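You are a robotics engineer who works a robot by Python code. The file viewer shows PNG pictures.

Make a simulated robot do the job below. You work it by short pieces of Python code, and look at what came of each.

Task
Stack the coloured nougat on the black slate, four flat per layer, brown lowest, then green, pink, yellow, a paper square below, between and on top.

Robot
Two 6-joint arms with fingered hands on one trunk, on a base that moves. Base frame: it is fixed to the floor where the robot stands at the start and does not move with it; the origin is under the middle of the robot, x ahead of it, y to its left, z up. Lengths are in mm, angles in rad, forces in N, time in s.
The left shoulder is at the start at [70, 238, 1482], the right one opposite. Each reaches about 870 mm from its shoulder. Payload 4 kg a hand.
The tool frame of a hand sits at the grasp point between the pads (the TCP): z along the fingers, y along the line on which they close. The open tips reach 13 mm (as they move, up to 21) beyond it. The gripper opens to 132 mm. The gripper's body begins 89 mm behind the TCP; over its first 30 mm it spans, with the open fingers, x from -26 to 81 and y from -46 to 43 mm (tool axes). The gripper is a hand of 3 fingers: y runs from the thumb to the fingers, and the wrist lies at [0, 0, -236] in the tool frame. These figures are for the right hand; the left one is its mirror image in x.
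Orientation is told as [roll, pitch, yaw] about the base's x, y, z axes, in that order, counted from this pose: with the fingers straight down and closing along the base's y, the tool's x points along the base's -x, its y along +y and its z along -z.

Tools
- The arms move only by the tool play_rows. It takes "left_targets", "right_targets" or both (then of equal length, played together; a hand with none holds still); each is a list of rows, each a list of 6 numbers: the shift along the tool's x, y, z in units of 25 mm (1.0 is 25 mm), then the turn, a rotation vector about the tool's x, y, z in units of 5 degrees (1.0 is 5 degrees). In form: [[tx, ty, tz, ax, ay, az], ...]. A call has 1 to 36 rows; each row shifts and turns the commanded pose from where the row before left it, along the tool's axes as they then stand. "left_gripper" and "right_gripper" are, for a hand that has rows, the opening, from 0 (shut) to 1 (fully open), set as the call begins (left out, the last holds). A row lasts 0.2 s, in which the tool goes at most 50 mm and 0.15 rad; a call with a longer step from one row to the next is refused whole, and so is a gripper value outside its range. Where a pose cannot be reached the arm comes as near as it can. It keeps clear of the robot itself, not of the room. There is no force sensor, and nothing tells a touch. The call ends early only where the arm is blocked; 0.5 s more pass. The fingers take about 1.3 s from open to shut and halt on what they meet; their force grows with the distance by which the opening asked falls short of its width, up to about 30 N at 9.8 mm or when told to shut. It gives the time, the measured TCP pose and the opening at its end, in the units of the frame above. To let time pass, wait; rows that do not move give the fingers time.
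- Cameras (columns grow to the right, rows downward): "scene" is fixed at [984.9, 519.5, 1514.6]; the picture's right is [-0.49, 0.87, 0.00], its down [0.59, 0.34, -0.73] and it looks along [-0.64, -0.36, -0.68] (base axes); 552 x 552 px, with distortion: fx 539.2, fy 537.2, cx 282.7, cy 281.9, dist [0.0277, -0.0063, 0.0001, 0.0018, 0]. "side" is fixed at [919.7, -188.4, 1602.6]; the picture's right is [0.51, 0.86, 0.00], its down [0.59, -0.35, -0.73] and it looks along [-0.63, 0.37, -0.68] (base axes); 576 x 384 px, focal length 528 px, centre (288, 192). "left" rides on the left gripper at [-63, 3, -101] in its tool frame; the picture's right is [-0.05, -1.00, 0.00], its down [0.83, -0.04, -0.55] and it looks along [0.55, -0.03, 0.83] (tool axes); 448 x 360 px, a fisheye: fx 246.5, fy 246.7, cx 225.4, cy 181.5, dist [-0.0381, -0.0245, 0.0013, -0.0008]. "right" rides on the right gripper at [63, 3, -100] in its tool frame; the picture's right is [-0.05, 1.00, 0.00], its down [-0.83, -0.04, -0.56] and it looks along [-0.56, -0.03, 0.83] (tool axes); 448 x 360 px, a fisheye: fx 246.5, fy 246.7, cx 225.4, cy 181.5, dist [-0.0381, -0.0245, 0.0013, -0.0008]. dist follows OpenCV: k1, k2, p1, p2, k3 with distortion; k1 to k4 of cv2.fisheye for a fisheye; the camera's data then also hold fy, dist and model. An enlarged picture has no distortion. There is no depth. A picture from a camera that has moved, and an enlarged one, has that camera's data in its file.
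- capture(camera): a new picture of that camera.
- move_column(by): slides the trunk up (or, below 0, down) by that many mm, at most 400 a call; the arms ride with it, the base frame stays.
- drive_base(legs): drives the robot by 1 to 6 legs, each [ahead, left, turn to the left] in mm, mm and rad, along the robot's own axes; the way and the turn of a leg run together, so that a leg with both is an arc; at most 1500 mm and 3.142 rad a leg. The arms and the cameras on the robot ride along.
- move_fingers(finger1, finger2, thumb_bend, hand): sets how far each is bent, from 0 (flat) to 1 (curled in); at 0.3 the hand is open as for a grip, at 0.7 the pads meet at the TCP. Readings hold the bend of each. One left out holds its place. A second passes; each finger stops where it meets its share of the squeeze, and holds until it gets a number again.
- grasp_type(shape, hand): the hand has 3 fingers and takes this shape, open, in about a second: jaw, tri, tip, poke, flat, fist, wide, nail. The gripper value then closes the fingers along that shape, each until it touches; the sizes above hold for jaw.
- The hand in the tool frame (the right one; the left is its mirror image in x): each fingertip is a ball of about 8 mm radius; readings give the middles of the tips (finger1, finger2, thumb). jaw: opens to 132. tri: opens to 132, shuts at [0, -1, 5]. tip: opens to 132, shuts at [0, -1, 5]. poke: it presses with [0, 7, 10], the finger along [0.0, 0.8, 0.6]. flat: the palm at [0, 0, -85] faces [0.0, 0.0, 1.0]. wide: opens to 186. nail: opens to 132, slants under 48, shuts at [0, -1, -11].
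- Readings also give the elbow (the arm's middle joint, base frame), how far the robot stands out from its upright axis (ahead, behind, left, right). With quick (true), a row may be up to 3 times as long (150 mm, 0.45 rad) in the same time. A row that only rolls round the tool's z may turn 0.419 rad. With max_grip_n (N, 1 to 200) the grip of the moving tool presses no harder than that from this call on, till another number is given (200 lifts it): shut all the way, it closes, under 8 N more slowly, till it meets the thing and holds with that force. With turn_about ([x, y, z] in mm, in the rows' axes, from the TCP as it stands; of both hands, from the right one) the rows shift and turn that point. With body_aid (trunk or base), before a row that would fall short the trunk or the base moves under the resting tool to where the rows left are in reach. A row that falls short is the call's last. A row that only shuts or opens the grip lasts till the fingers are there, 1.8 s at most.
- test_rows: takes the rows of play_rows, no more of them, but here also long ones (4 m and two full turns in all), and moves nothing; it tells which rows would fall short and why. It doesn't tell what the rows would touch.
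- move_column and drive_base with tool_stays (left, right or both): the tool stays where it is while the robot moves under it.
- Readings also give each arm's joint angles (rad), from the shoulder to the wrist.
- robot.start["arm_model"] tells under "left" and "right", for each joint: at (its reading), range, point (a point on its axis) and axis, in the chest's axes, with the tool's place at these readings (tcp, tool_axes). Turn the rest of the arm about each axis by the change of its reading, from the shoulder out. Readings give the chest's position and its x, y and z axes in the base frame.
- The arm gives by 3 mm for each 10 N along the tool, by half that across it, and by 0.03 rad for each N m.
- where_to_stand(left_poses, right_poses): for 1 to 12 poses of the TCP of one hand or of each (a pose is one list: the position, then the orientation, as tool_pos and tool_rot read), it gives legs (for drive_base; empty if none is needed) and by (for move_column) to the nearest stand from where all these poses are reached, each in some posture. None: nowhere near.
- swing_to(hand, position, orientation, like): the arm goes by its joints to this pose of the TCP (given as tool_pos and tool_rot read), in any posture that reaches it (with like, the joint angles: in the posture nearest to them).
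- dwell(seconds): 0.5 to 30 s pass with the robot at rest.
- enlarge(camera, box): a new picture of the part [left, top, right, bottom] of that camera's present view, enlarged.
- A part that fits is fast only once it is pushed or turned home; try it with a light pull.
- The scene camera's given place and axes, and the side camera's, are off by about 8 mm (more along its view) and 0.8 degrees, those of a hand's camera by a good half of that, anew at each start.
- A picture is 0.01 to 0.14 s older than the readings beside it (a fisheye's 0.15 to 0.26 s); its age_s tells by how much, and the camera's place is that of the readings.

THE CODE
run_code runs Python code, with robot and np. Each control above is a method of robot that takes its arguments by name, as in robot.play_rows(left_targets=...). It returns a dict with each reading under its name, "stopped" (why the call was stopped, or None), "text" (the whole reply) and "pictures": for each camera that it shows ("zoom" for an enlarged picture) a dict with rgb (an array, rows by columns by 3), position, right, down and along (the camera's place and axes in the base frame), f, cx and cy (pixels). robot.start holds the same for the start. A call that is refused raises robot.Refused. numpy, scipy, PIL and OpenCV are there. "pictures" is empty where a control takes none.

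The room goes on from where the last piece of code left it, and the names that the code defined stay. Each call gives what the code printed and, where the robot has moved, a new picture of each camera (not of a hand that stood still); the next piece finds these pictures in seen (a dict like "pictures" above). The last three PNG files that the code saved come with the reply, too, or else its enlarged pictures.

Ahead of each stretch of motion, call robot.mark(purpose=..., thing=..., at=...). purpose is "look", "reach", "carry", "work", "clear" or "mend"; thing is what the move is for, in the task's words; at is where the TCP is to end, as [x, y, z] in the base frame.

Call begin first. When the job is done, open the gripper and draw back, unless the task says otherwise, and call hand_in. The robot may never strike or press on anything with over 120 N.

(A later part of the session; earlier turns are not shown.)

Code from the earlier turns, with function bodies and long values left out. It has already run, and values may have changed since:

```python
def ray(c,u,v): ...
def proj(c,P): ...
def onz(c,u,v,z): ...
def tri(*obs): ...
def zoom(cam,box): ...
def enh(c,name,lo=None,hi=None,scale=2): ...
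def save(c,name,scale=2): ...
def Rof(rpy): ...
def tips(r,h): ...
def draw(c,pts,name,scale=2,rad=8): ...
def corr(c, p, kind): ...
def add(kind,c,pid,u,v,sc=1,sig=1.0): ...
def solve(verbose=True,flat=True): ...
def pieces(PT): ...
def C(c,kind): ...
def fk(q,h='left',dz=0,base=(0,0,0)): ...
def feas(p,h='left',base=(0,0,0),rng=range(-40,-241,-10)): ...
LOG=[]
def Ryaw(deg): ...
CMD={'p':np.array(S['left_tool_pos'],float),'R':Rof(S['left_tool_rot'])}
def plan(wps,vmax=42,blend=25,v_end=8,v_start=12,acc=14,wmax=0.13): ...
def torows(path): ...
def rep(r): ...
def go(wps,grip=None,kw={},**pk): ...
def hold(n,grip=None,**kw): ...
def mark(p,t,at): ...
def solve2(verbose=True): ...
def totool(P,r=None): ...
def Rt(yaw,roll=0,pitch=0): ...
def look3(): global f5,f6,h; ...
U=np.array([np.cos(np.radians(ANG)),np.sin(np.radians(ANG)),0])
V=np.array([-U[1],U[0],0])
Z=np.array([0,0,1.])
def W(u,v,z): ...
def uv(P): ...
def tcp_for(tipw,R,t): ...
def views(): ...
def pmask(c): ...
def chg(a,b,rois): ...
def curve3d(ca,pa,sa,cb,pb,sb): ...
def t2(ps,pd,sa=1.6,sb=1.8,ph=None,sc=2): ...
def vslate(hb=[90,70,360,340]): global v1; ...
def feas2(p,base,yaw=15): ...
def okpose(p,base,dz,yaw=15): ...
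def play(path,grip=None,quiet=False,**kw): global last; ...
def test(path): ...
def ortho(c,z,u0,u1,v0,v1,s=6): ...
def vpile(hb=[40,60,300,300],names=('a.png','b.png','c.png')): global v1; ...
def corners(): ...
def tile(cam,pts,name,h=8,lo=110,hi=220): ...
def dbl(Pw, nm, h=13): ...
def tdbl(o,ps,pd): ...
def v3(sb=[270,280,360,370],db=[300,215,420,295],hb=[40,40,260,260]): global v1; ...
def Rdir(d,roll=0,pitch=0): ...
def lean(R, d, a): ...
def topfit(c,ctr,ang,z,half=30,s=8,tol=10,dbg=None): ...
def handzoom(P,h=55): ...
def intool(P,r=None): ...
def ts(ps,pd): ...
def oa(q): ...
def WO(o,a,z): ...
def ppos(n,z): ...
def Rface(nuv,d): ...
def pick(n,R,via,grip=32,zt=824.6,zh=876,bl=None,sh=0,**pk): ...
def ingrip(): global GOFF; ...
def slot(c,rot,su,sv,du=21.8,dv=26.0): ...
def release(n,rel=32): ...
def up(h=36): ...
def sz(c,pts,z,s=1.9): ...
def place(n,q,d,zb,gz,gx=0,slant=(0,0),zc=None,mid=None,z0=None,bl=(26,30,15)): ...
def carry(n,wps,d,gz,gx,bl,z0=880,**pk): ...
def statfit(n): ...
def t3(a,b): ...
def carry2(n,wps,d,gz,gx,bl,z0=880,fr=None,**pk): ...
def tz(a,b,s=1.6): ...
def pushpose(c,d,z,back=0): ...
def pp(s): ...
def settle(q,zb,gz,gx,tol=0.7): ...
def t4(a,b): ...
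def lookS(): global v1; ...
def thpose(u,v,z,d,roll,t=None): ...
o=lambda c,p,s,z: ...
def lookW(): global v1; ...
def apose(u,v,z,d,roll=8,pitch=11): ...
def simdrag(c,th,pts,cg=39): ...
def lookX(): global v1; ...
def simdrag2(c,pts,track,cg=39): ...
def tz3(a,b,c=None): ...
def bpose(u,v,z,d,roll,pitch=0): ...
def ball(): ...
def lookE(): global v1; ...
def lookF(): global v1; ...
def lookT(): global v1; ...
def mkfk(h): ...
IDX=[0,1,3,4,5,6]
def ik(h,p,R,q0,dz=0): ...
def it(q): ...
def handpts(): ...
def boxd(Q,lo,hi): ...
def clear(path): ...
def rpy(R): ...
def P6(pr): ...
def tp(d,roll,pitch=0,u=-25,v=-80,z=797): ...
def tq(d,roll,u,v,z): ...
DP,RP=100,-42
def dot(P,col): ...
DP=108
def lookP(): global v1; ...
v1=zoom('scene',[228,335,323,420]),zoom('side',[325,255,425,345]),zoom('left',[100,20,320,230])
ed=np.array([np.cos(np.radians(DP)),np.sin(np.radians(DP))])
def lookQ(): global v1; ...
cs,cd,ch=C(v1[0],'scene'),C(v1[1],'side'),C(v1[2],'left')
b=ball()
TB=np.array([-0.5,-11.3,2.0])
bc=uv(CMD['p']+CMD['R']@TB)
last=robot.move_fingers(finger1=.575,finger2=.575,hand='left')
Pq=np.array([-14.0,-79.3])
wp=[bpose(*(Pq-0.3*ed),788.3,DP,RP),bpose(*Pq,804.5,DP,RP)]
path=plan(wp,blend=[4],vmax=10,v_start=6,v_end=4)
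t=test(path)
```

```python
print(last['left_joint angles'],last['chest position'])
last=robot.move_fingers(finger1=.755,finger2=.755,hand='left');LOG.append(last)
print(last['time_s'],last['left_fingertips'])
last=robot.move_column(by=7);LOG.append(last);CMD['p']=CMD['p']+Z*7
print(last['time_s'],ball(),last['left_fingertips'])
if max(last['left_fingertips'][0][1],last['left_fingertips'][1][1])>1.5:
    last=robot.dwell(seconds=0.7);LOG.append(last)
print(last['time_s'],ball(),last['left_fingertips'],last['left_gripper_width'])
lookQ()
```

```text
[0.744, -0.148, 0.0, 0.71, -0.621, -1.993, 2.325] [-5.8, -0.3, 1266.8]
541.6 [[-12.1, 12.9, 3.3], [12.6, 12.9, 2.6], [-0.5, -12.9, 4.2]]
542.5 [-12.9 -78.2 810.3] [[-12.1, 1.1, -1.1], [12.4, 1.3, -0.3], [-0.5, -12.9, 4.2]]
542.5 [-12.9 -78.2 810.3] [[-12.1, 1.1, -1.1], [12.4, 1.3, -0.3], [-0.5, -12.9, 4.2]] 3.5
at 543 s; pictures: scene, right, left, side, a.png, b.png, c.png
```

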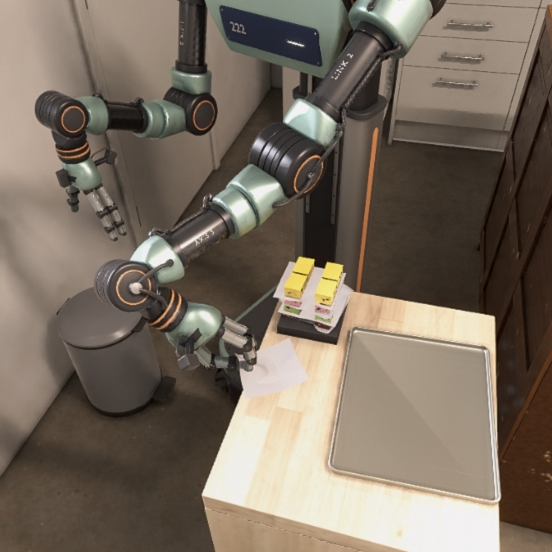

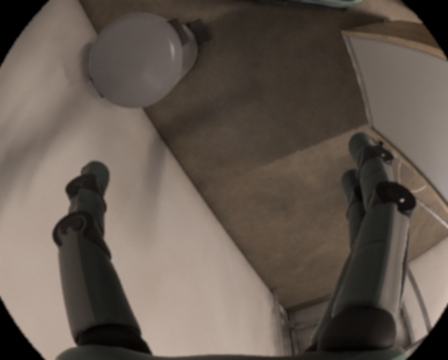

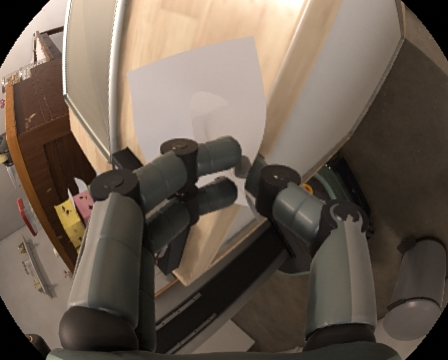

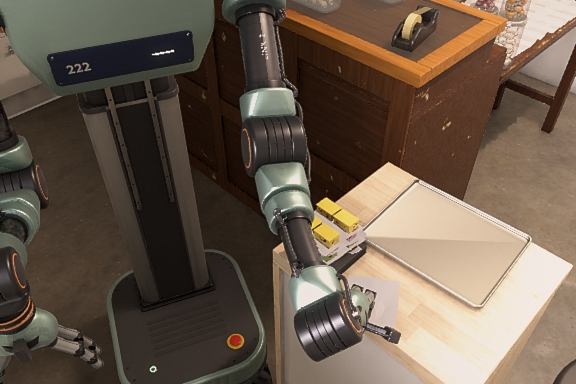

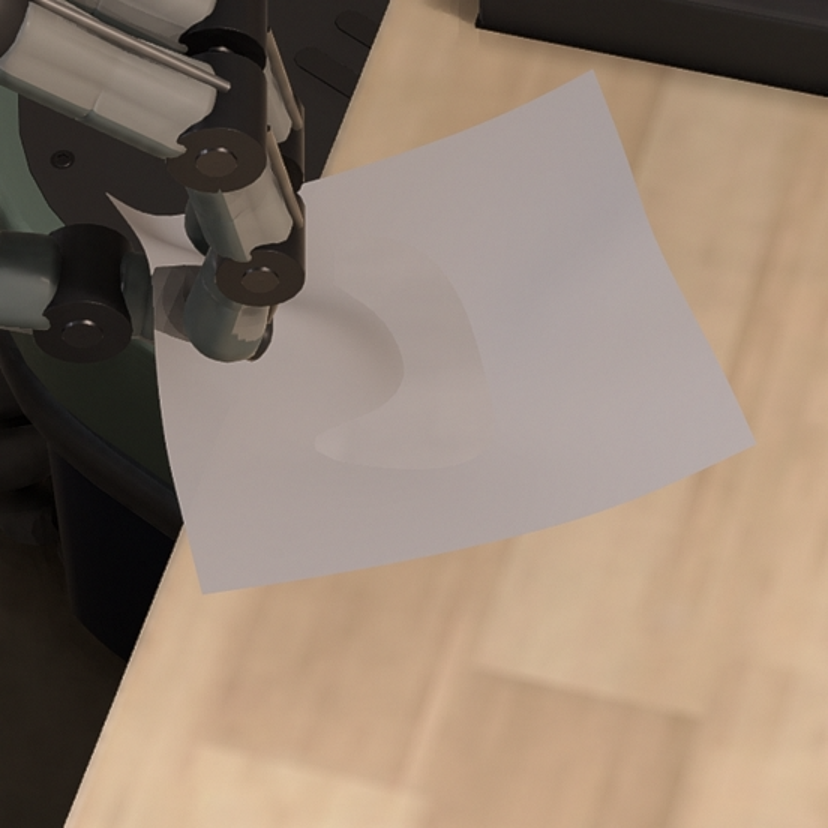

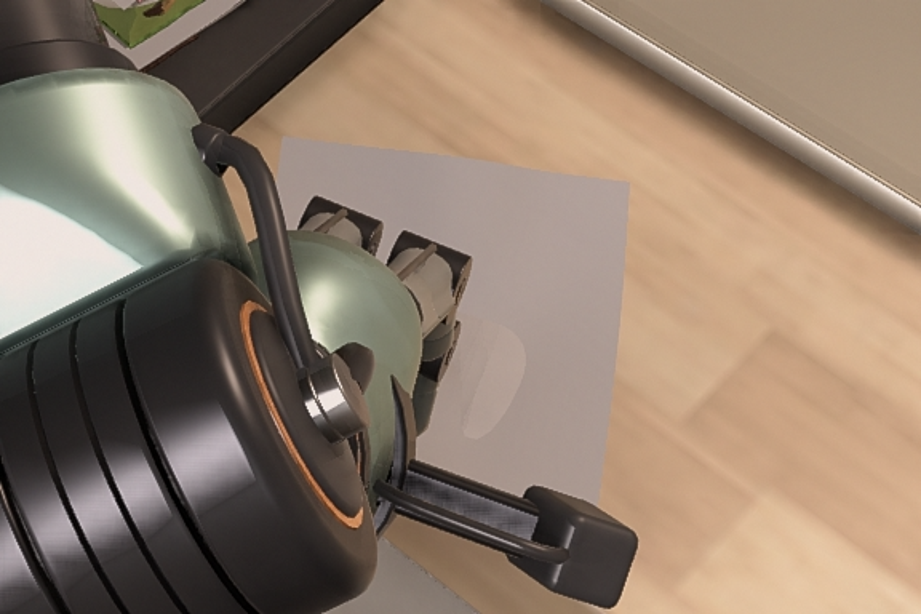

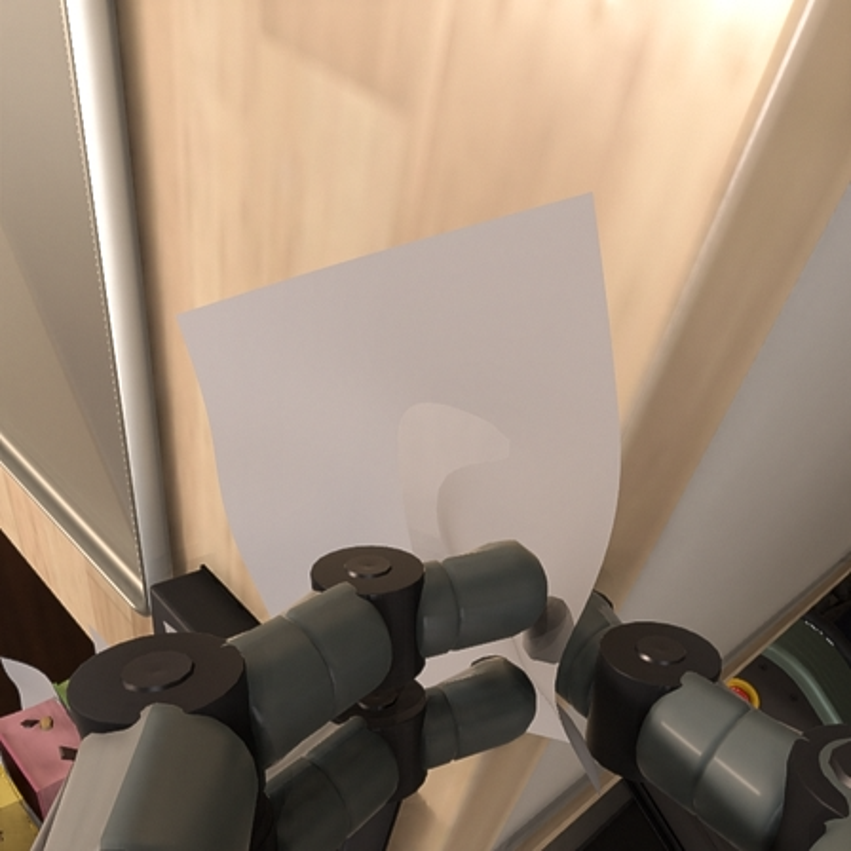

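```python
mark('carry','paper square',W(-130,45,905))
last=robot.move_column(by=60);LOG.append(last);CMD['p']=CMD['p']+Z*60
print(last['time_s'],ball(),last['left_fingertips'],last['left_gripper_width'])
v1=zoom('scene',[215,300,325,410]),zoom('side',[325,235,435,335]),zoom('left',[100,20,320,230])
save(v1[0],'a.png',1.5);save(v1[1],'b.png',1.6);save(v1[2],'c.png',1.9)
```

```text
544.0 [-13.5 -78.4 870.1] [[-12.5, 0.4, -0.2], [12.5, 0.2, -1.2], [-0.5, -12.9, 4.2]] 2.9
at 544 s; pictures: scene, right, left, side, a.png, b.png, c.png
```

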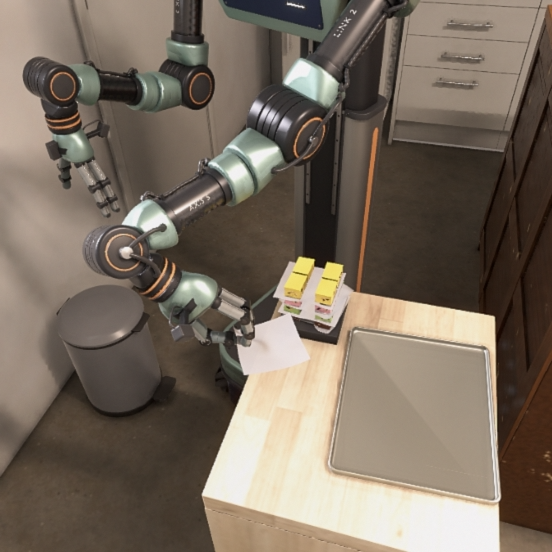

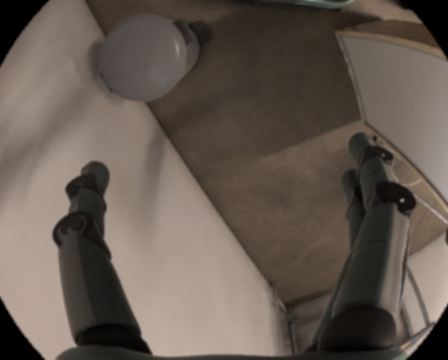

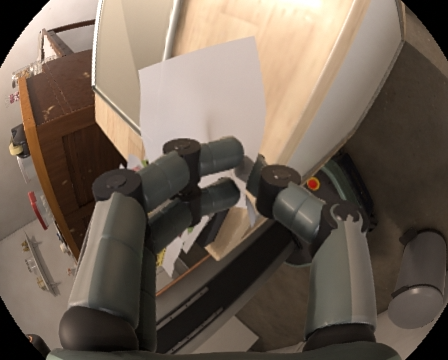

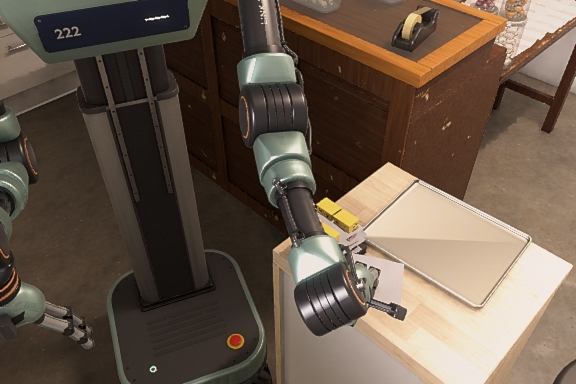

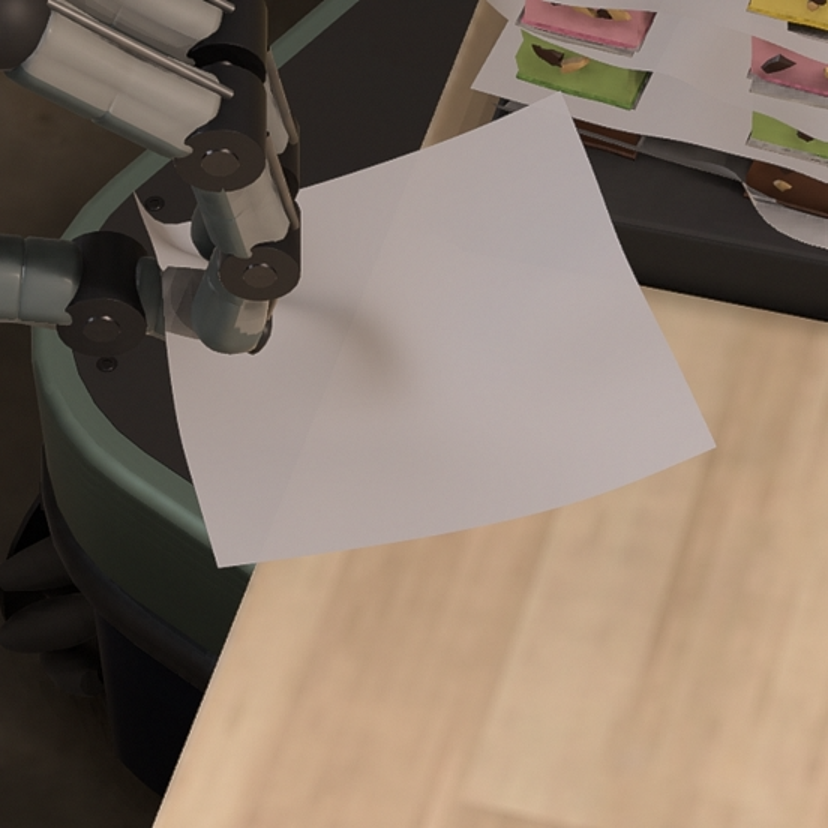

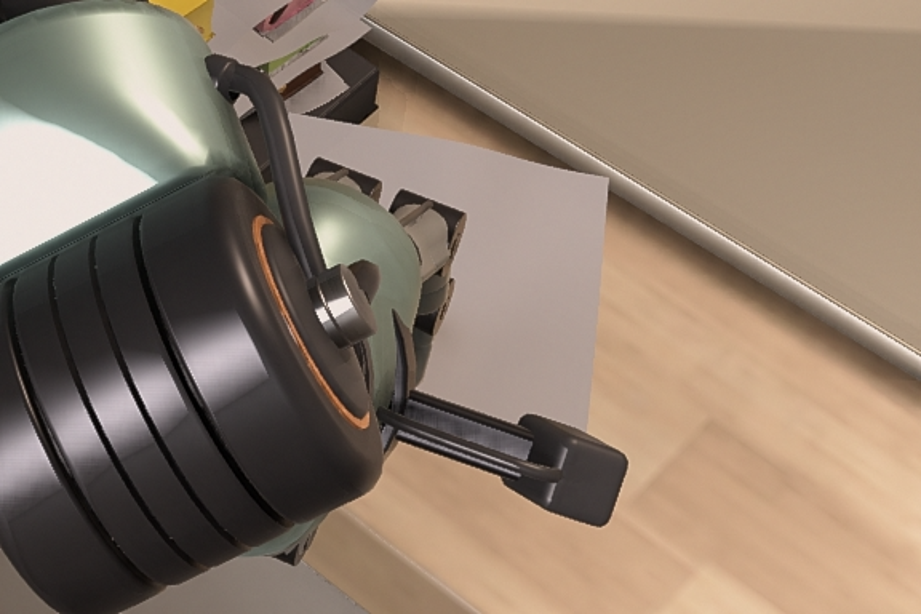

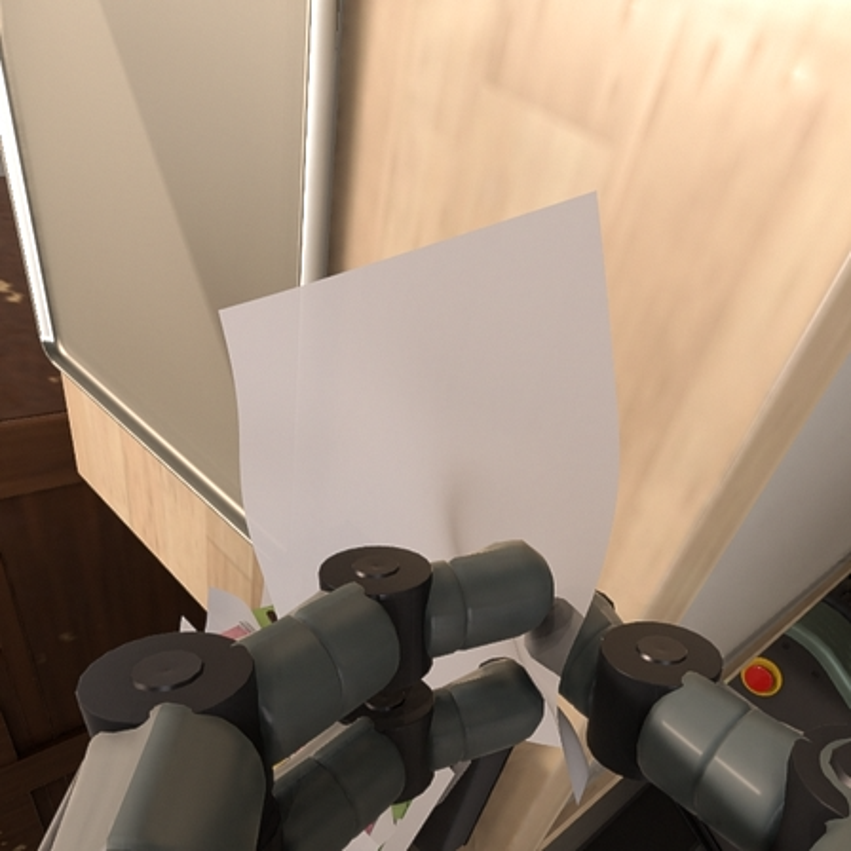

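```python
cs,cd,ch=C(v1[0],'scene'),C(v1[1],'side'),C(v1[2],'left')
I3=t3((716,447),(608,178));t2((716,447),None,1.5,1.6,(219,310),1.9)
F3=t2((218,567),None,1.5,1.6,(597,191),1.9);O3=t2((134,190),None,1.5,1.6,(579,805),1.9)
curve3d(cs,[(560,92),(590,165),(630,260),(670,350)],1.5,cd,[(200,100),(290,113),(380,130),(450,141),(530,162),(608,178)],1.6)
print(ball())
```

```text
[ -7.5  29.9 869.4] [np.float64(0.4), np.float64(0.4)]
[ -7.   29.9 869.6] [np.float64(0.1), np.float64(0.1)]
[ 45.9 -56.1 869.5] [np.float64(0.0), np.float64(0.0)]
[-32.4 -99.6 881.5] [np.float64(0.4), np.float64(0.4)]
(560, 92) [287.3 112.6] [-84.  -22.5 879.1] 0.0
(590, 165) [361.  126.4] [-65.9 -11.2 878.5] 0.0
(630, 260) [457.5 143. ] [-42.5   3.4 878.6] 0.0
(670, 350) [531.  162.2] [-25.2  16.  873.9] 0.0
[-13.5 -78.4 870.1]
at 544 s; pictures: none, as the robot has not moved
```

```python
cp=np.array(last['chest position']);qn=np.array(last['left_joint angles']);bc=uv(CMD['p']+CMD['R']@TB);print(bc,cp)
R0=CMD['R'];p0=np.array(last['left_tool_pos']);Rm=Rof(last['left_tool_rot'])
SP=np.array([Rm.T@(W(*q)-p0) for q in [I3,F3,(-84,-22.5,879),O3,(-19,-39,863),(-10,-55,863),(-45,-30,865),(15,-20,863)]])
def mkpath(ws,n=34):
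    from scipy.interpolate import PchipInterpolator
    ws=np.array(ws,float);seg=np.maximum(np.linalg.norm(np.diff(ws[:,:3],axis=0),axis=1)/38,np.hypot(np.diff(ws[:,3]),np.diff(ws[:,4]))/8.0)
    s=np.concatenate([[0],np.cumsum(seg)]);f=PchipInterpolator(s,ws,axis=0)
    N=int(np.ceil(s[-1]))+4;w=np.ones(N);w[:3]=[.3,.6,.85];w[-4:]=[.85,.65,.45,.2];tt=np.cumsum(w)/w.sum()*s[-1]
    return [bpose(*f(t)) for t in tt]
ws=[(*bc,108,-42),(-8,-35,885,80,-40),(-5,35,905,25,-38),(-30,95,922,-40,-40),(-100,92,928,-92,-42),(-142,38,924,-108,-42)]
path=mkpath(ws);print(len(path),test(path).split('\n')[0][:260])
q=qn.copy()
for i,(p,R_) in enumerate(path):
    q,e=ik('left',p,R_,q);S_=uv(p+SP@R_.T);rw=np.array(torows(path)[i])
    print(i+1,uv(p).round().tolist(),[round(float(x),2) for x in q[IDX]],round(e),'sheet',round(float(boxd(S_,[-210,-60,800],[-108,62,896]).min())),'hand',clear([(p,R_)])[0][1],round(np.linalg.norm(rw[3:])*5*np.pi/180,3))
```

```text
[-14.  -79.3 871.5] [  -6.8   -1.  1334.2]
32 left hand would fall short: row 20, 21, 22, 23, 24, 25, 26, 27, 29 (row 20: the arm can't take that pose from this posture; short by 4.0 mm and 0.087 rad; another posture of the arm reaches the last pose; with body_aid the robot looks for a place from which th
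1 [-16.0, -69.0, 882.0] [0.72, -0.15, 0.74, -0.64, -1.99, 2.28] 0 sheet 26 hand 65 0.039
2 [-14.0, -61.0, 884.0] [0.66, -0.15, 0.87, -0.7, -1.99, 2.16] 0 sheet 32 hand 69 0.078
3 [-12.0, -51.0, 887.0] [0.57, -0.16, 1.02, -0.76, -1.97, 2.01] 0 sheet 41 hand 73 0.111
4 [-9.0, -39.0, 891.0] [0.49, -0.16, 1.18, -0.82, -1.92, 1.85] 0 sheet 52 hand 79 0.131
5 [-7.0, -28.0, 894.0] [0.41, -0.16, 1.31, -0.85, -1.87, 1.69] 0 sheet 63 hand 83 0.131
6 [-6.0, -17.0, 897.0] [0.33, -0.15, 1.44, -0.86, -1.81, 1.54] 0 sheet 73 hand 71 0.131
7 [-4.0, -7.0, 900.0] [0.26, -0.14, 1.55, -0.84, -1.75, 1.4] 0 sheet 74 hand 60 0.131
8 [-3.0, 2.0, 903.0] [0.19, -0.12, 1.66, -0.79, -1.69, 1.27] 0 sheet 74 hand 55 0.131
9 [-1.0, 12.0, 905.0] [0.13, -0.08, 1.75, -0.72, -1.64, 1.15] 0 sheet 76 hand 52 0.131
10 [-0.0, 20.0, 908.0] [0.07, -0.03, 1.83, -0.63, -1.59, 1.04] 0 sheet 78 hand 48 0.131
11 [1.0, 28.0, 910.0] [0.02, 0.04, 1.91, -0.52, -1.55, 0.95] 0 sheet 80 hand 45 0.131
12 [2.0, 36.0, 913.0] [-0.04, 0.12, 1.97, -0.39, -1.51, 0.87] 0 sheet 82 hand 42 0.131
13 [2.0, 43.0, 915.0] [-0.09, 0.23, 2.02, -0.25, -1.47, 0.81] 0 sheet 85 hand 40 0.13
14 [1.0, 51.0, 917.0] [-0.15, 0.35, 2.06, -0.1, -1.41, 0.77] 0 sheet 87 hand 39 0.131
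15 [-0.0, 60.0, 920.0] [-0.22, 0.5, 2.09, 0.05, -1.32, 0.76] 0 sheet 91 hand 38 0.131
16 [-3.0, 68.0, 922.0] [-0.29, 0.67, 2.11, 0.2, -1.2, 0.76] 0 sheet 95 hand 41 0.131
17 [-6.0, 75.0, 924.0] [-0.38, 0.86, 2.12, 0.33, -1.05, 0.78] 0 sheet 89 hand 50 0.131
18 [-10.0, 82.0, 926.0] [-0.49, 1.07, 2.11, 0.42, -0.85, 0.82] 0 sheet 78 hand 60 0.131
19 [-14.0, 87.0, 928.0] [-0.64, 1.33, 2.09, 0.43, -0.62, 0.96] 0 sheet 67 hand 68 0.131
20 [-19.0, 90.0, 929.0] [-0.78, 1.57, 2.06, 0.26, -0.42, 1.23] 7 sheet 57 hand 73 0.131
21 [-24.0, 91.0, 931.0] [-0.78, 1.57, 2.01, 0.42, -0.3, 0.97] 14 sheet 48 hand 79 0.131
22 [-30.0, 90.0, 932.0] [-0.77, 1.57, 1.95, 0.9, -0.19, 0.4] 19 sheet 39 hand 77 0.131
23 [-38.0, 89.0, 933.0] [-0.76, 1.57, 1.88, 1.83, -0.19, -0.62] 22 sheet 32 hand 73 0.131
24 [-48.0, 88.0, 934.0] [-0.76, 1.57, 1.83, 2.31, -0.3, -1.2] 23 sheet 29 hand 69 0.131
25 [-59.0, 88.0, 935.0] [-0.75, 1.57, 1.79, 2.47, -0.42, -1.46] 21 sheet 31 hand 62 0.131
26 [-71.0, 87.0, 936.0] [-0.75, 1.57, 1.76, 2.51, -0.54, -1.6] 19 sheet 24 hand 54 0.131
27 [-85.0, 86.0, 937.0] [-0.74, 1.57, 1.74, 2.51, -0.64, -1.69] 16 sheet 25 hand 49 0.131
28 [-100.0, 85.0, 937.0] [-0.73, 1.57, 1.74, 2.48, -0.72, -1.76] 12 sheet 25 hand 48 0.131
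29 [-115.0, 72.0, 936.0] [-0.72, 1.57, 1.79, 2.42, -0.74, -1.77] 6 sheet 24 hand 36 0.111
30 [-129.0, 53.0, 935.0] [-0.81, 1.7, 1.85, 2.56, -0.65, -1.9] 0 sheet 23 hand 18 0.085
31 [-139.0, 38.0, 934.0] [-0.93, 1.87, 1.88, 2.83, -0.57, -2.13] 0 sheet 21 hand 7 0.059
32 [-144.0, 31.0, 933.0] [-0.93, 1.89, 1.9, 2.84, -0.56, -2.14] 2 sheet 21 hand 5 0.026
at 544 s; pictures: scene, side
```

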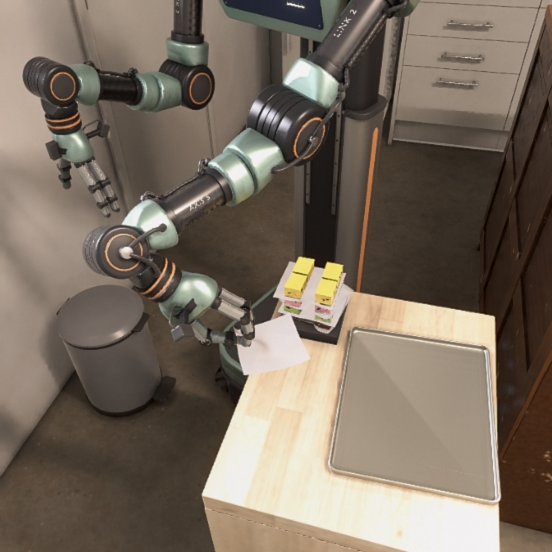

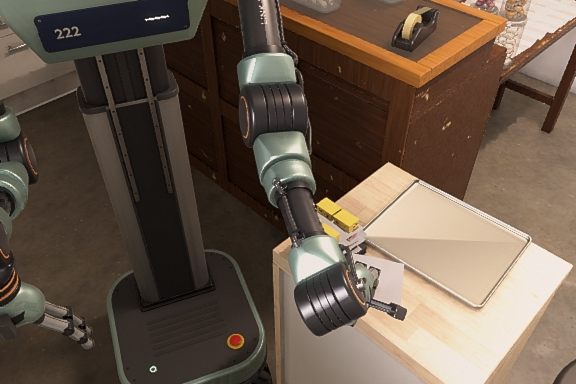

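```python
def tryp(ws,dz,show=False):
    w2=[(*bc,108,-42)]+[(a,b,c-dz,d,e) for a,b,c,d,e in ws]
    path=mkpath(w2);t=test(path).split('\n')[0][:160];q=qn.copy();Q=[]
    for i,(p,R_) in enumerate(path):
        q,e=ik('left',p,R_,q);Q.append(q[IDX]);S_=uv(p+Z*dz+SP@R_.T)
        if show: print(i+1,uv(p+Z*dz).round().tolist(),[round(float(x),2) for x in q[IDX]],round(e),'sheet',round(float(boxd(S_,[-210,-60,800],[-108,62,896]).min())),'hand',clear([(p+Z*dz,R_)])[0][1])
    Q=np.array(Q);print(dz,len(path),t,'q1',Q[:,1].min().round(2),Q[:,1].max().round(2),'q0',Q[:,0].min().round(2),'q5',Q[:,4].min().round(2),Q[:,4].max().round(2),'step',np.abs(np.diff(Q,axis=0)).max(0).round(2))
    return path
ws=[(-8,-35,938,80,-40),(0,25,934,25,-36),(-20,50,930,-40,-36),(-85,55,928,-88,-40),(-142,38,924,-108,-42)]
for dz in (70,90): tryp(ws,dz,dz==70)
```

```text
1 [-16.0, -69.0, 950.0] [0.72, -0.15, 0.74, -0.64, -1.98, 2.28] 0 sheet 60 hand 92
2 [-14.0, -61.0, 950.0] [0.66, -0.15, 0.86, -0.7, -1.98, 2.17] 0 sheet 62 hand 93
3 [-12.0, -50.0, 949.0] [0.57, -0.15, 1.0, -0.76, -1.95, 2.03] 0 sheet 65 hand 93
4 [-10.0, -38.0, 948.0] [0.49, -0.16, 1.14, -0.81, -1.89, 1.87] 0 sheet 72 hand 92
5 [-7.0, -28.0, 947.0] [0.4, -0.15, 1.26, -0.83, -1.83, 1.73] 0 sheet 80 hand 92
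6 [-5.0, -18.0, 946.0] [0.33, -0.15, 1.38, -0.83, -1.77, 1.59] 0 sheet 89 hand 90
7 [-2.0, -8.0, 945.0] [0.26, -0.13, 1.48, -0.81, -1.7, 1.46] 0 sheet 92 hand 83
8 [-0.0, 1.0, 945.0] [0.19, -0.1, 1.58, -0.76, -1.64, 1.33] 0 sheet 93 hand 78
9 [2.0, 9.0, 944.0] [0.13, -0.06, 1.66, -0.68, -1.58, 1.21] 0 sheet 94 hand 75
10 [4.0, 17.0, 944.0] [0.08, -0.02, 1.73, -0.6, -1.53, 1.1] 0 sheet 96 hand 71
11 [6.0, 23.0, 943.0] [0.03, 0.04, 1.79, -0.5, -1.48, 1.0] 0 sheet 97 hand 68
12 [7.0, 27.0, 942.0] [-0.02, 0.1, 1.84, -0.39, -1.43, 0.9] 0 sheet 99 hand 66
13 [7.0, 31.0, 942.0] [-0.07, 0.17, 1.88, -0.28, -1.37, 0.81] 0 sheet 101 hand 63
14 [7.0, 34.0, 941.0] [-0.11, 0.24, 1.91, -0.16, -1.31, 0.73] 0 sheet 102 hand 61
15 [6.0, 37.0, 941.0] [-0.16, 0.33, 1.94, -0.04, -1.25, 0.65] 0 sheet 103 hand 59
16 [4.0, 39.0, 940.0] [-0.2, 0.42, 1.95, 0.09, -1.18, 0.57] 0 sheet 104 hand 57
17 [1.0, 41.0, 940.0] [-0.24, 0.51, 1.95, 0.22, -1.1, 0.48] 0 sheet 100 hand 56
18 [-2.0, 43.0, 940.0] [-0.27, 0.59, 1.95, 0.35, -1.02, 0.38] 0 sheet 90 hand 56
19 [-5.0, 44.0, 939.0] [-0.3, 0.68, 1.93, 0.49, -0.95, 0.26] 0 sheet 80 hand 59
20 [-9.0, 45.0, 939.0] [-0.32, 0.75, 1.91, 0.64, -0.88, 0.11] 0 sheet 70 hand 62
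21 [-13.0, 45.0, 938.0] [-0.33, 0.81, 1.89, 0.8, -0.83, -0.07] 0 sheet 60 hand 66
22 [-19.0, 46.0, 938.0] [-0.34, 0.85, 1.85, 0.96, -0.8, -0.27] 0 sheet 51 hand 66
23 [-27.0, 46.0, 938.0] [-0.35, 0.89, 1.82, 1.12, -0.79, -0.48] 0 sheet 42 hand 64
24 [-37.0, 47.0, 938.0] [-0.36, 0.93, 1.79, 1.28, -0.8, -0.69] 0 sheet 35 hand 57
25 [-49.0, 47.0, 938.0] [-0.37, 0.95, 1.76, 1.42, -0.83, -0.9] 0 sheet 32 hand 49
26 [-63.0, 47.0, 937.0] [-0.36, 0.96, 1.73, 1.53, -0.89, -1.08] 0 sheet 25 hand 39
27 [-77.0, 48.0, 937.0] [-0.35, 0.96, 1.71, 1.6, -0.97, -1.25] 0 sheet 23 hand 30
28 [-93.0, 47.0, 936.0] [-0.34, 0.94, 1.69, 1.64, -1.06, -1.38] 0 sheet 23 hand 20
29 [-112.0, 42.0, 935.0] [-0.33, 0.92, 1.69, 1.64, -1.14, -1.47] 0 sheet 23 hand 12
30 [-127.0, 37.0, 934.0] [-0.32, 0.9, 1.69, 1.62, -1.2, -1.52] 0 sheet 22 hand 8
31 [-139.0, 33.0, 933.0] [-0.32, 0.88, 1.7, 1.61, -1.24, -1.56] 0 sheet 21 hand 6
32 [-144.0, 31.0, 933.0] [-0.32, 0.87, 1.71, 1.6, -1.26, -1.57] 0 sheet 21 hand 5
70 32 every row is in reach q1 -0.16 0.96 q0 -0.37 q5 -1.98 -0.79 step [0.1 0.1 0.1 0.2 0.1 0.2]
90 32 every row is in reach q1 -0.15 0.88 q0 -0.34 q5 -1.98 -0.8 step [0.1 0.1 0.1 0.2 0.1 0.2]
at 544 s; pictures: scene, side
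```

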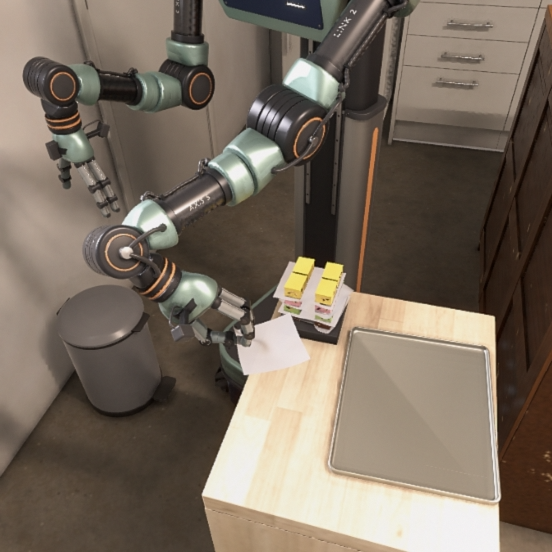

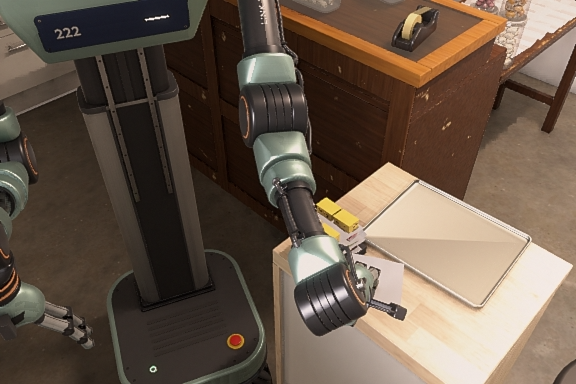

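```python
mark('carry','paper square',bpose(-142,37,908.5,-108,-42)[0])
last=robot.move_column(by=70);LOG.append(last);CMD['p']=CMD['p']+Z*70
bc=uv(CMD['p']+CMD['R']@TB)
path=mkpath([(*bc,108,-42)]+ws[:-1]+[(-142,37,921,-108,-42)]);t=test(path);print(len(path),t.split('\n')[0]);assert 'every row' in t
play(path,quiet=True);print(ball(),last['left_fingertips'])
def lookU():
    global v1
    v1=zoom('scene',[262,228,372,338]),zoom('side',[275,170,400,275]),zoom('left',[60,10,330,260])
    save(v1[0],'a.png',1.5);save(v1[1],'b.png',1.6);save(v1[2],'c.png',1.9)
lookU()
```

```text
32 every row is in reach
[-140.9   35.8  918.6] [[-11.5, 0.1, -0.7], [12.7, 0.1, -1.2], [-0.5, -12.9, 4.2]]
at 553 s; pictures: scene, right, left, side, a.png, b.png, c.png
```

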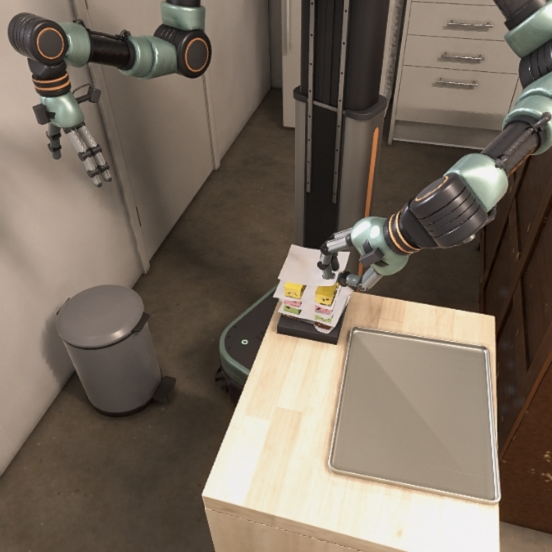

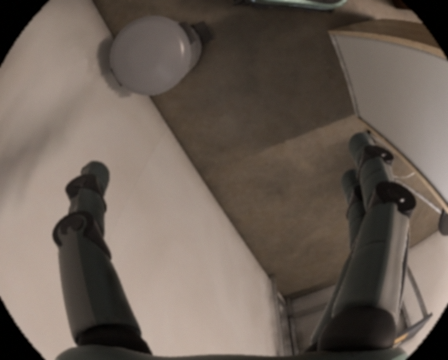

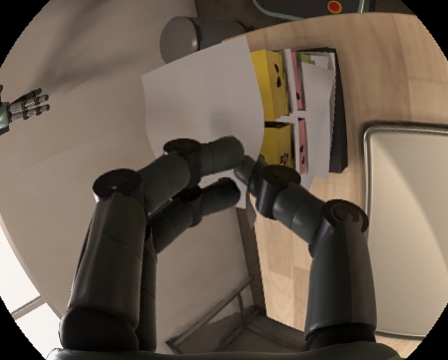

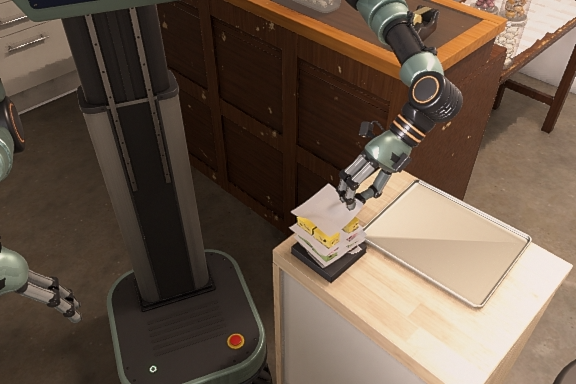

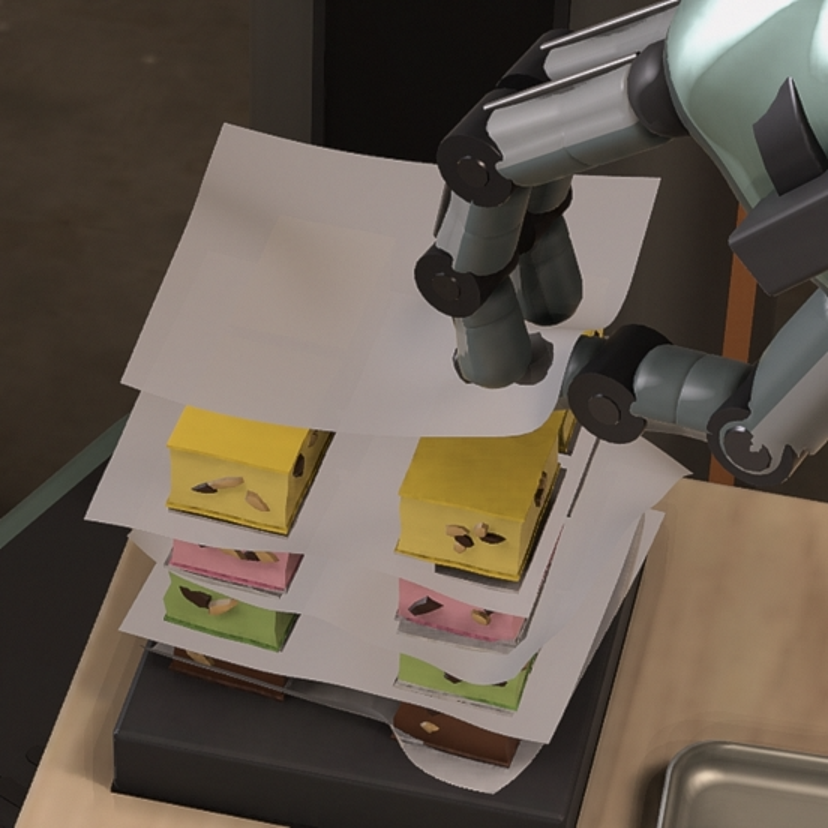

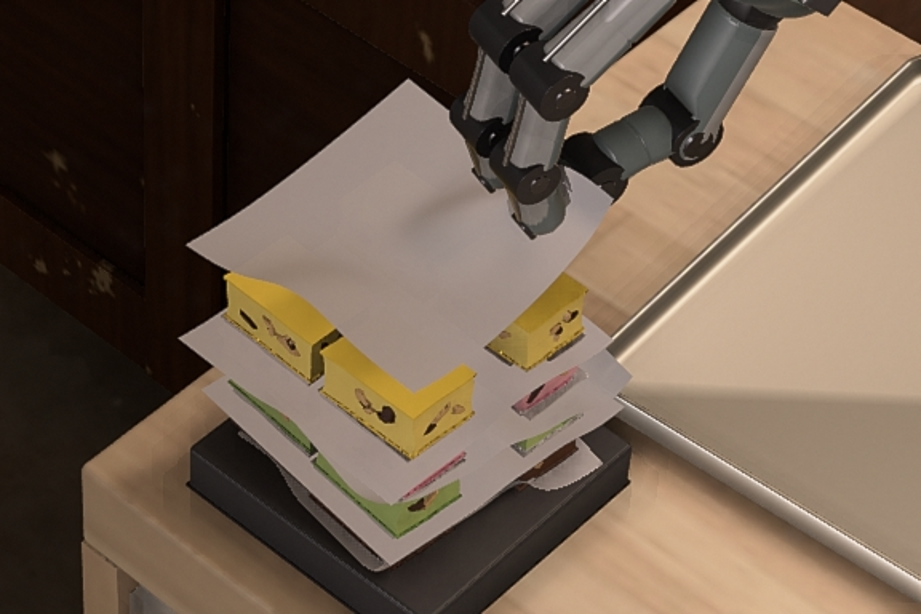

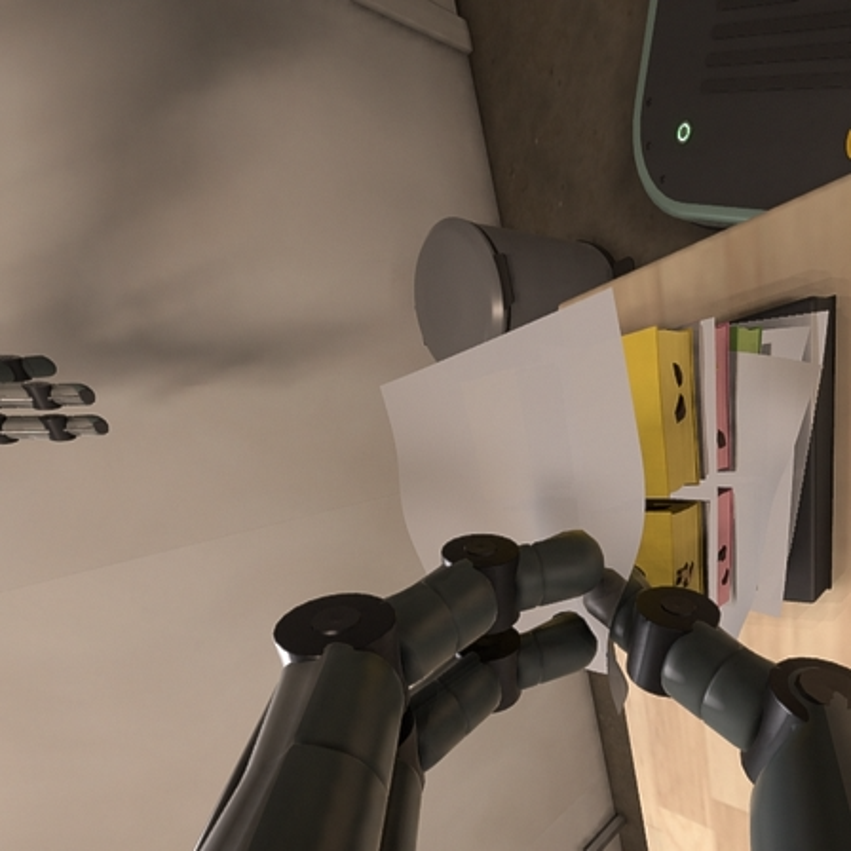

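```python
cs,cd,ch=C(v1[0],'scene'),C(v1[1],'side'),C(v1[2],'left')
nr=t3((224,123),(187,245));fr=t3((121,381),(413,392));nl=t3((659,177),(408,78))
curve3d(cd,[(613,201),(590,238),(560,275),(520,315),(485,347),(450,368)],1.6,cs,[(121,381),(200,408),(310,428),(420,437),(500,437),(535,430),(552,410),(562,380),(570,350),(585,333)],1.5)
curve3d(cd,[(230,272),(280,288),(310,303),(340,333),(380,368)],1.6,cs,[(224,123),(200,200),(180,250),(160,295),(140,340),(121,381)],1.5)
curve3d(cd,[(230,217),(300,168),(360,120)],1.6,cs,[(224,123),(300,142),(370,155),(440,163),(570,176),(659,177)],1.5)
print((fr+nl)/2,np.degrees(np.arctan2(*(fr-nr)[1::-1])),np.degrees(np.arctan2(*(nl-nr)[1::-1])))
```

```text
[-207.4  -51.2  916. ] [np.float64(0.1), np.float64(0.1)]
[-115.7  -49.5  918.2] [np.float64(0.4), np.float64(0.4)]
[-205.6   49.4  922. ] [np.float64(0.0), np.float64(0.0)]
(613, 201) [554.6 402.2] [-116.8   43.1  932. ] 0.0
(590, 238) [518.  433.4] [-118.4   35.7  920. ] 0.0
(560, 275) [440.1 437. ] [-116.7   19.5  916.7] 0.0
(520, 315) [344.9 430.9] [-115.5   -0.6  914.9] 0.1
(485, 347) [265.5 419.9] [-114.8  -17.8  914.6] 0.0
(450, 368) [219.1 411.5] [-118.7  -28.9  910.9] 0.0
(230, 272) [209.2 170.6] [-190.   -50.1  915.9] 0.0
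(280, 288) [196.9 207.7] [-171.2  -47.8  920.9] 0.0
(310, 303) [185.9 235.3] [-159.5  -47.2  922.6] 0.0
(340, 333) [165.8 281.9] [-146.3  -48.2  920.1] 0.0
(380, 368) [141.1 337.6] [-129.3  -49.   918.4] 0.0
(230, 217) [313.1 144.4] [-208.8  -30.5  912.7] 0.0
(300, 168) [439.5 162.9] [-206.7   -0.5  914.9] 0.0
(360, 120) [563.  175.3] [-206.7   27.8  917. ] 0.0
[-160.7   -0.   920.1] 1.0613139180934124 88.96767019516615
at 553 s; pictures: none, as the robot has not moved
```

```python
b=ball();bc=uv(CMD['p']+CMD['R']@TB);err=b-bc;print(err)
tg=np.array([-139.4,39.5,908.5])-err*np.array([.6,.6,.5])
path=plan([bpose(*tg,-110.3,-42)],v_start=5,v_end=3,vmax=8);t=test(path);print(len(path),t.split('\n')[0]);assert 'every row' in t
play(path,quiet=True);print(ball())
mark('clear','paper square',W(-120,130,960))
last=robot.move_fingers(finger1=.56,finger2=.56,hand='left');LOG.append(last)
print(ball(),last['left_fingertips'])
lookU()
```

```text
[ 1.1 -1.2 -2.4]
2 every row is in reach
[-140.9   39.4  908.5]
[-140.9   39.3  908.4] [[-12.0, 14.8, 3.7], [11.9, 15.7, 3.7], [-0.5, -12.9, 4.2]]
at 556 s; pictures: scene, left, side, a.png, b.png, c.png
```

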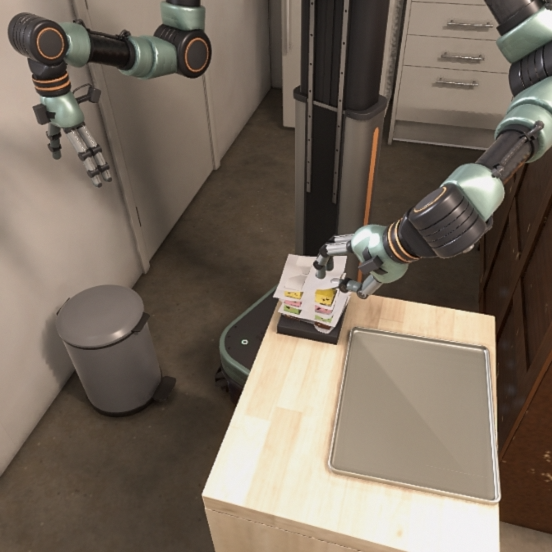

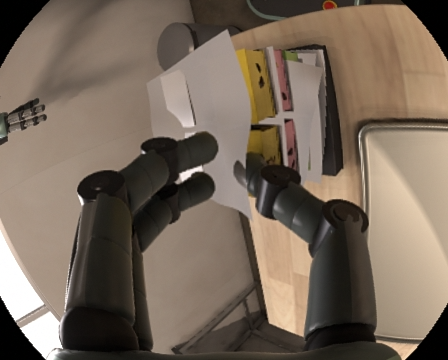

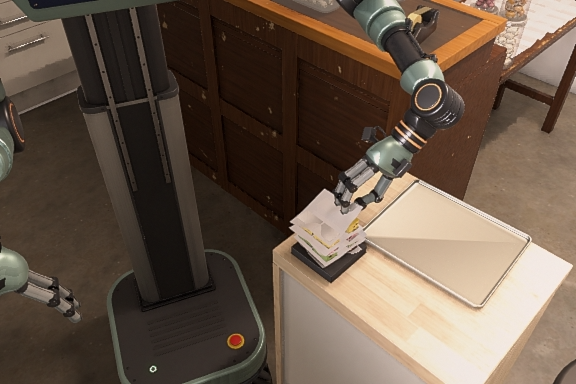

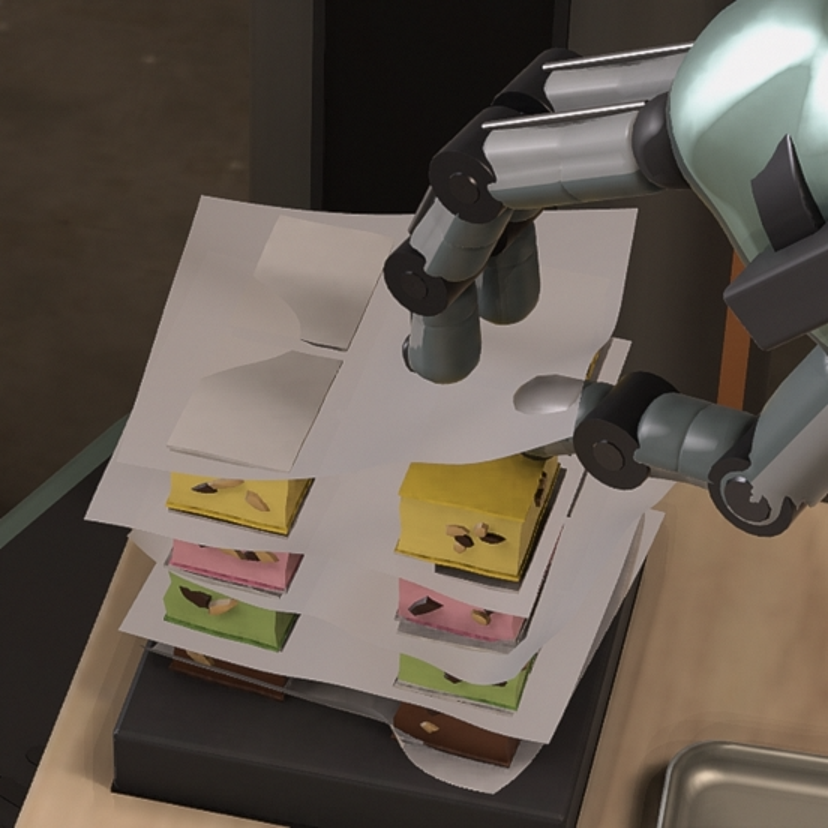

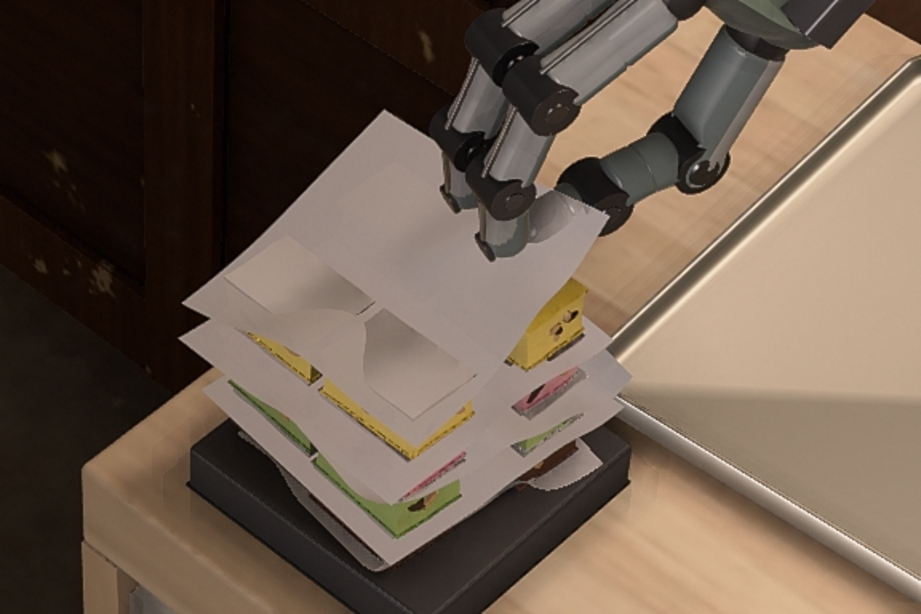

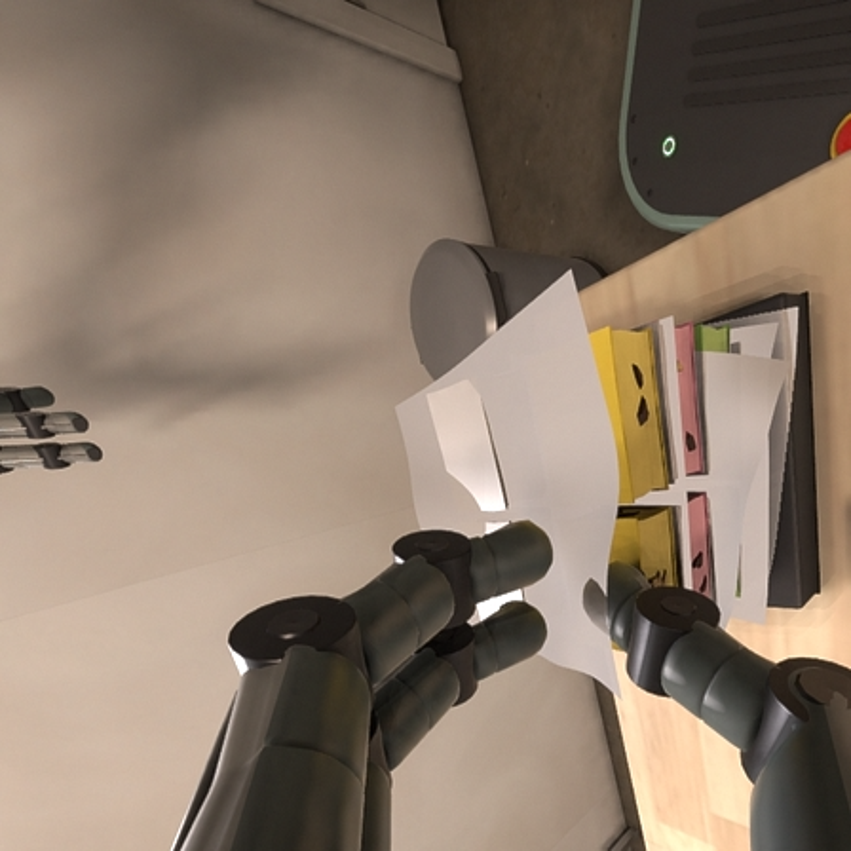

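```python
nr=t3((201,196),(181,304));fr=t3((113,460),(399,431));nl=t3((637,209),(385,110))
cs,cd,ch=C(v1[0],'scene'),C(v1[1],'side'),C(v1[2],'left')
curve3d(cd,[(609,216),(580,265),(540,315)],1.6,cs,[(113,460),(300,477),(410,463),(480,456),(520,440),(560,418),(580,402),(595,360),(615,332)],1.5)
print((fr+nl)/2,np.degrees(np.arctan2(*(fr-nr)[1::-1])),np.degrees(np.arctan2(*(nl-nr)[1::-1])))
```

```text
[-205.   -56.2  895.1] [np.float64(0.0), np.float64(0.0)]
[-117.4  -50.8  896.4] [np.float64(3.2), np.float64(3.2)]
[-210.3   44.6  907.8] [np.float64(0.1), np.float64(0.1)]
(609, 216) [550.5 423.2] [-117.1   42.5  925.7] 0.0
(580, 265) [485.2 453.9] [-116.5   29.3  914.2] 0.0
(540, 315) [390.1 465.5] [-115.2    9.4  907.5] 0.1
[-163.9   -3.1  902.1] 3.5105576161223815 93.02116387187408
at 556 s; pictures: none, as the robot has not moved
```

```python
R=CMD['R'];e=np.cos(np.radians(55))*U+np.sin(np.radians(55))*V
wp=[(CMD['p']+e*14,R),(CMD['p']+e*34-Z*4,R)]
path=plan(wp,blend=[8],vmax=12,v_start=6,v_end=6);t=test(path);print(len(path),t.split('\n')[0]);assert 'every row' in t
play(path,quiet=True);print(ball(),last['left_fingertips'],uv(tips(last,'left')).round(1).tolist())
lookU()
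```

```text
4 every row is in reach
[-119.4   70.   904.7] [[-12.2, 32.0, 5.3], [11.4, 30.3, 5.5], [-0.5, -12.9, 4.2]] [[-142.5, 41.9, 931.1], [-120.0, 34.6, 929.8], [-119.5, 69.7, 902.0]]
at 557 s; pictures: scene, left, side, a.png, b.png, c.png
```

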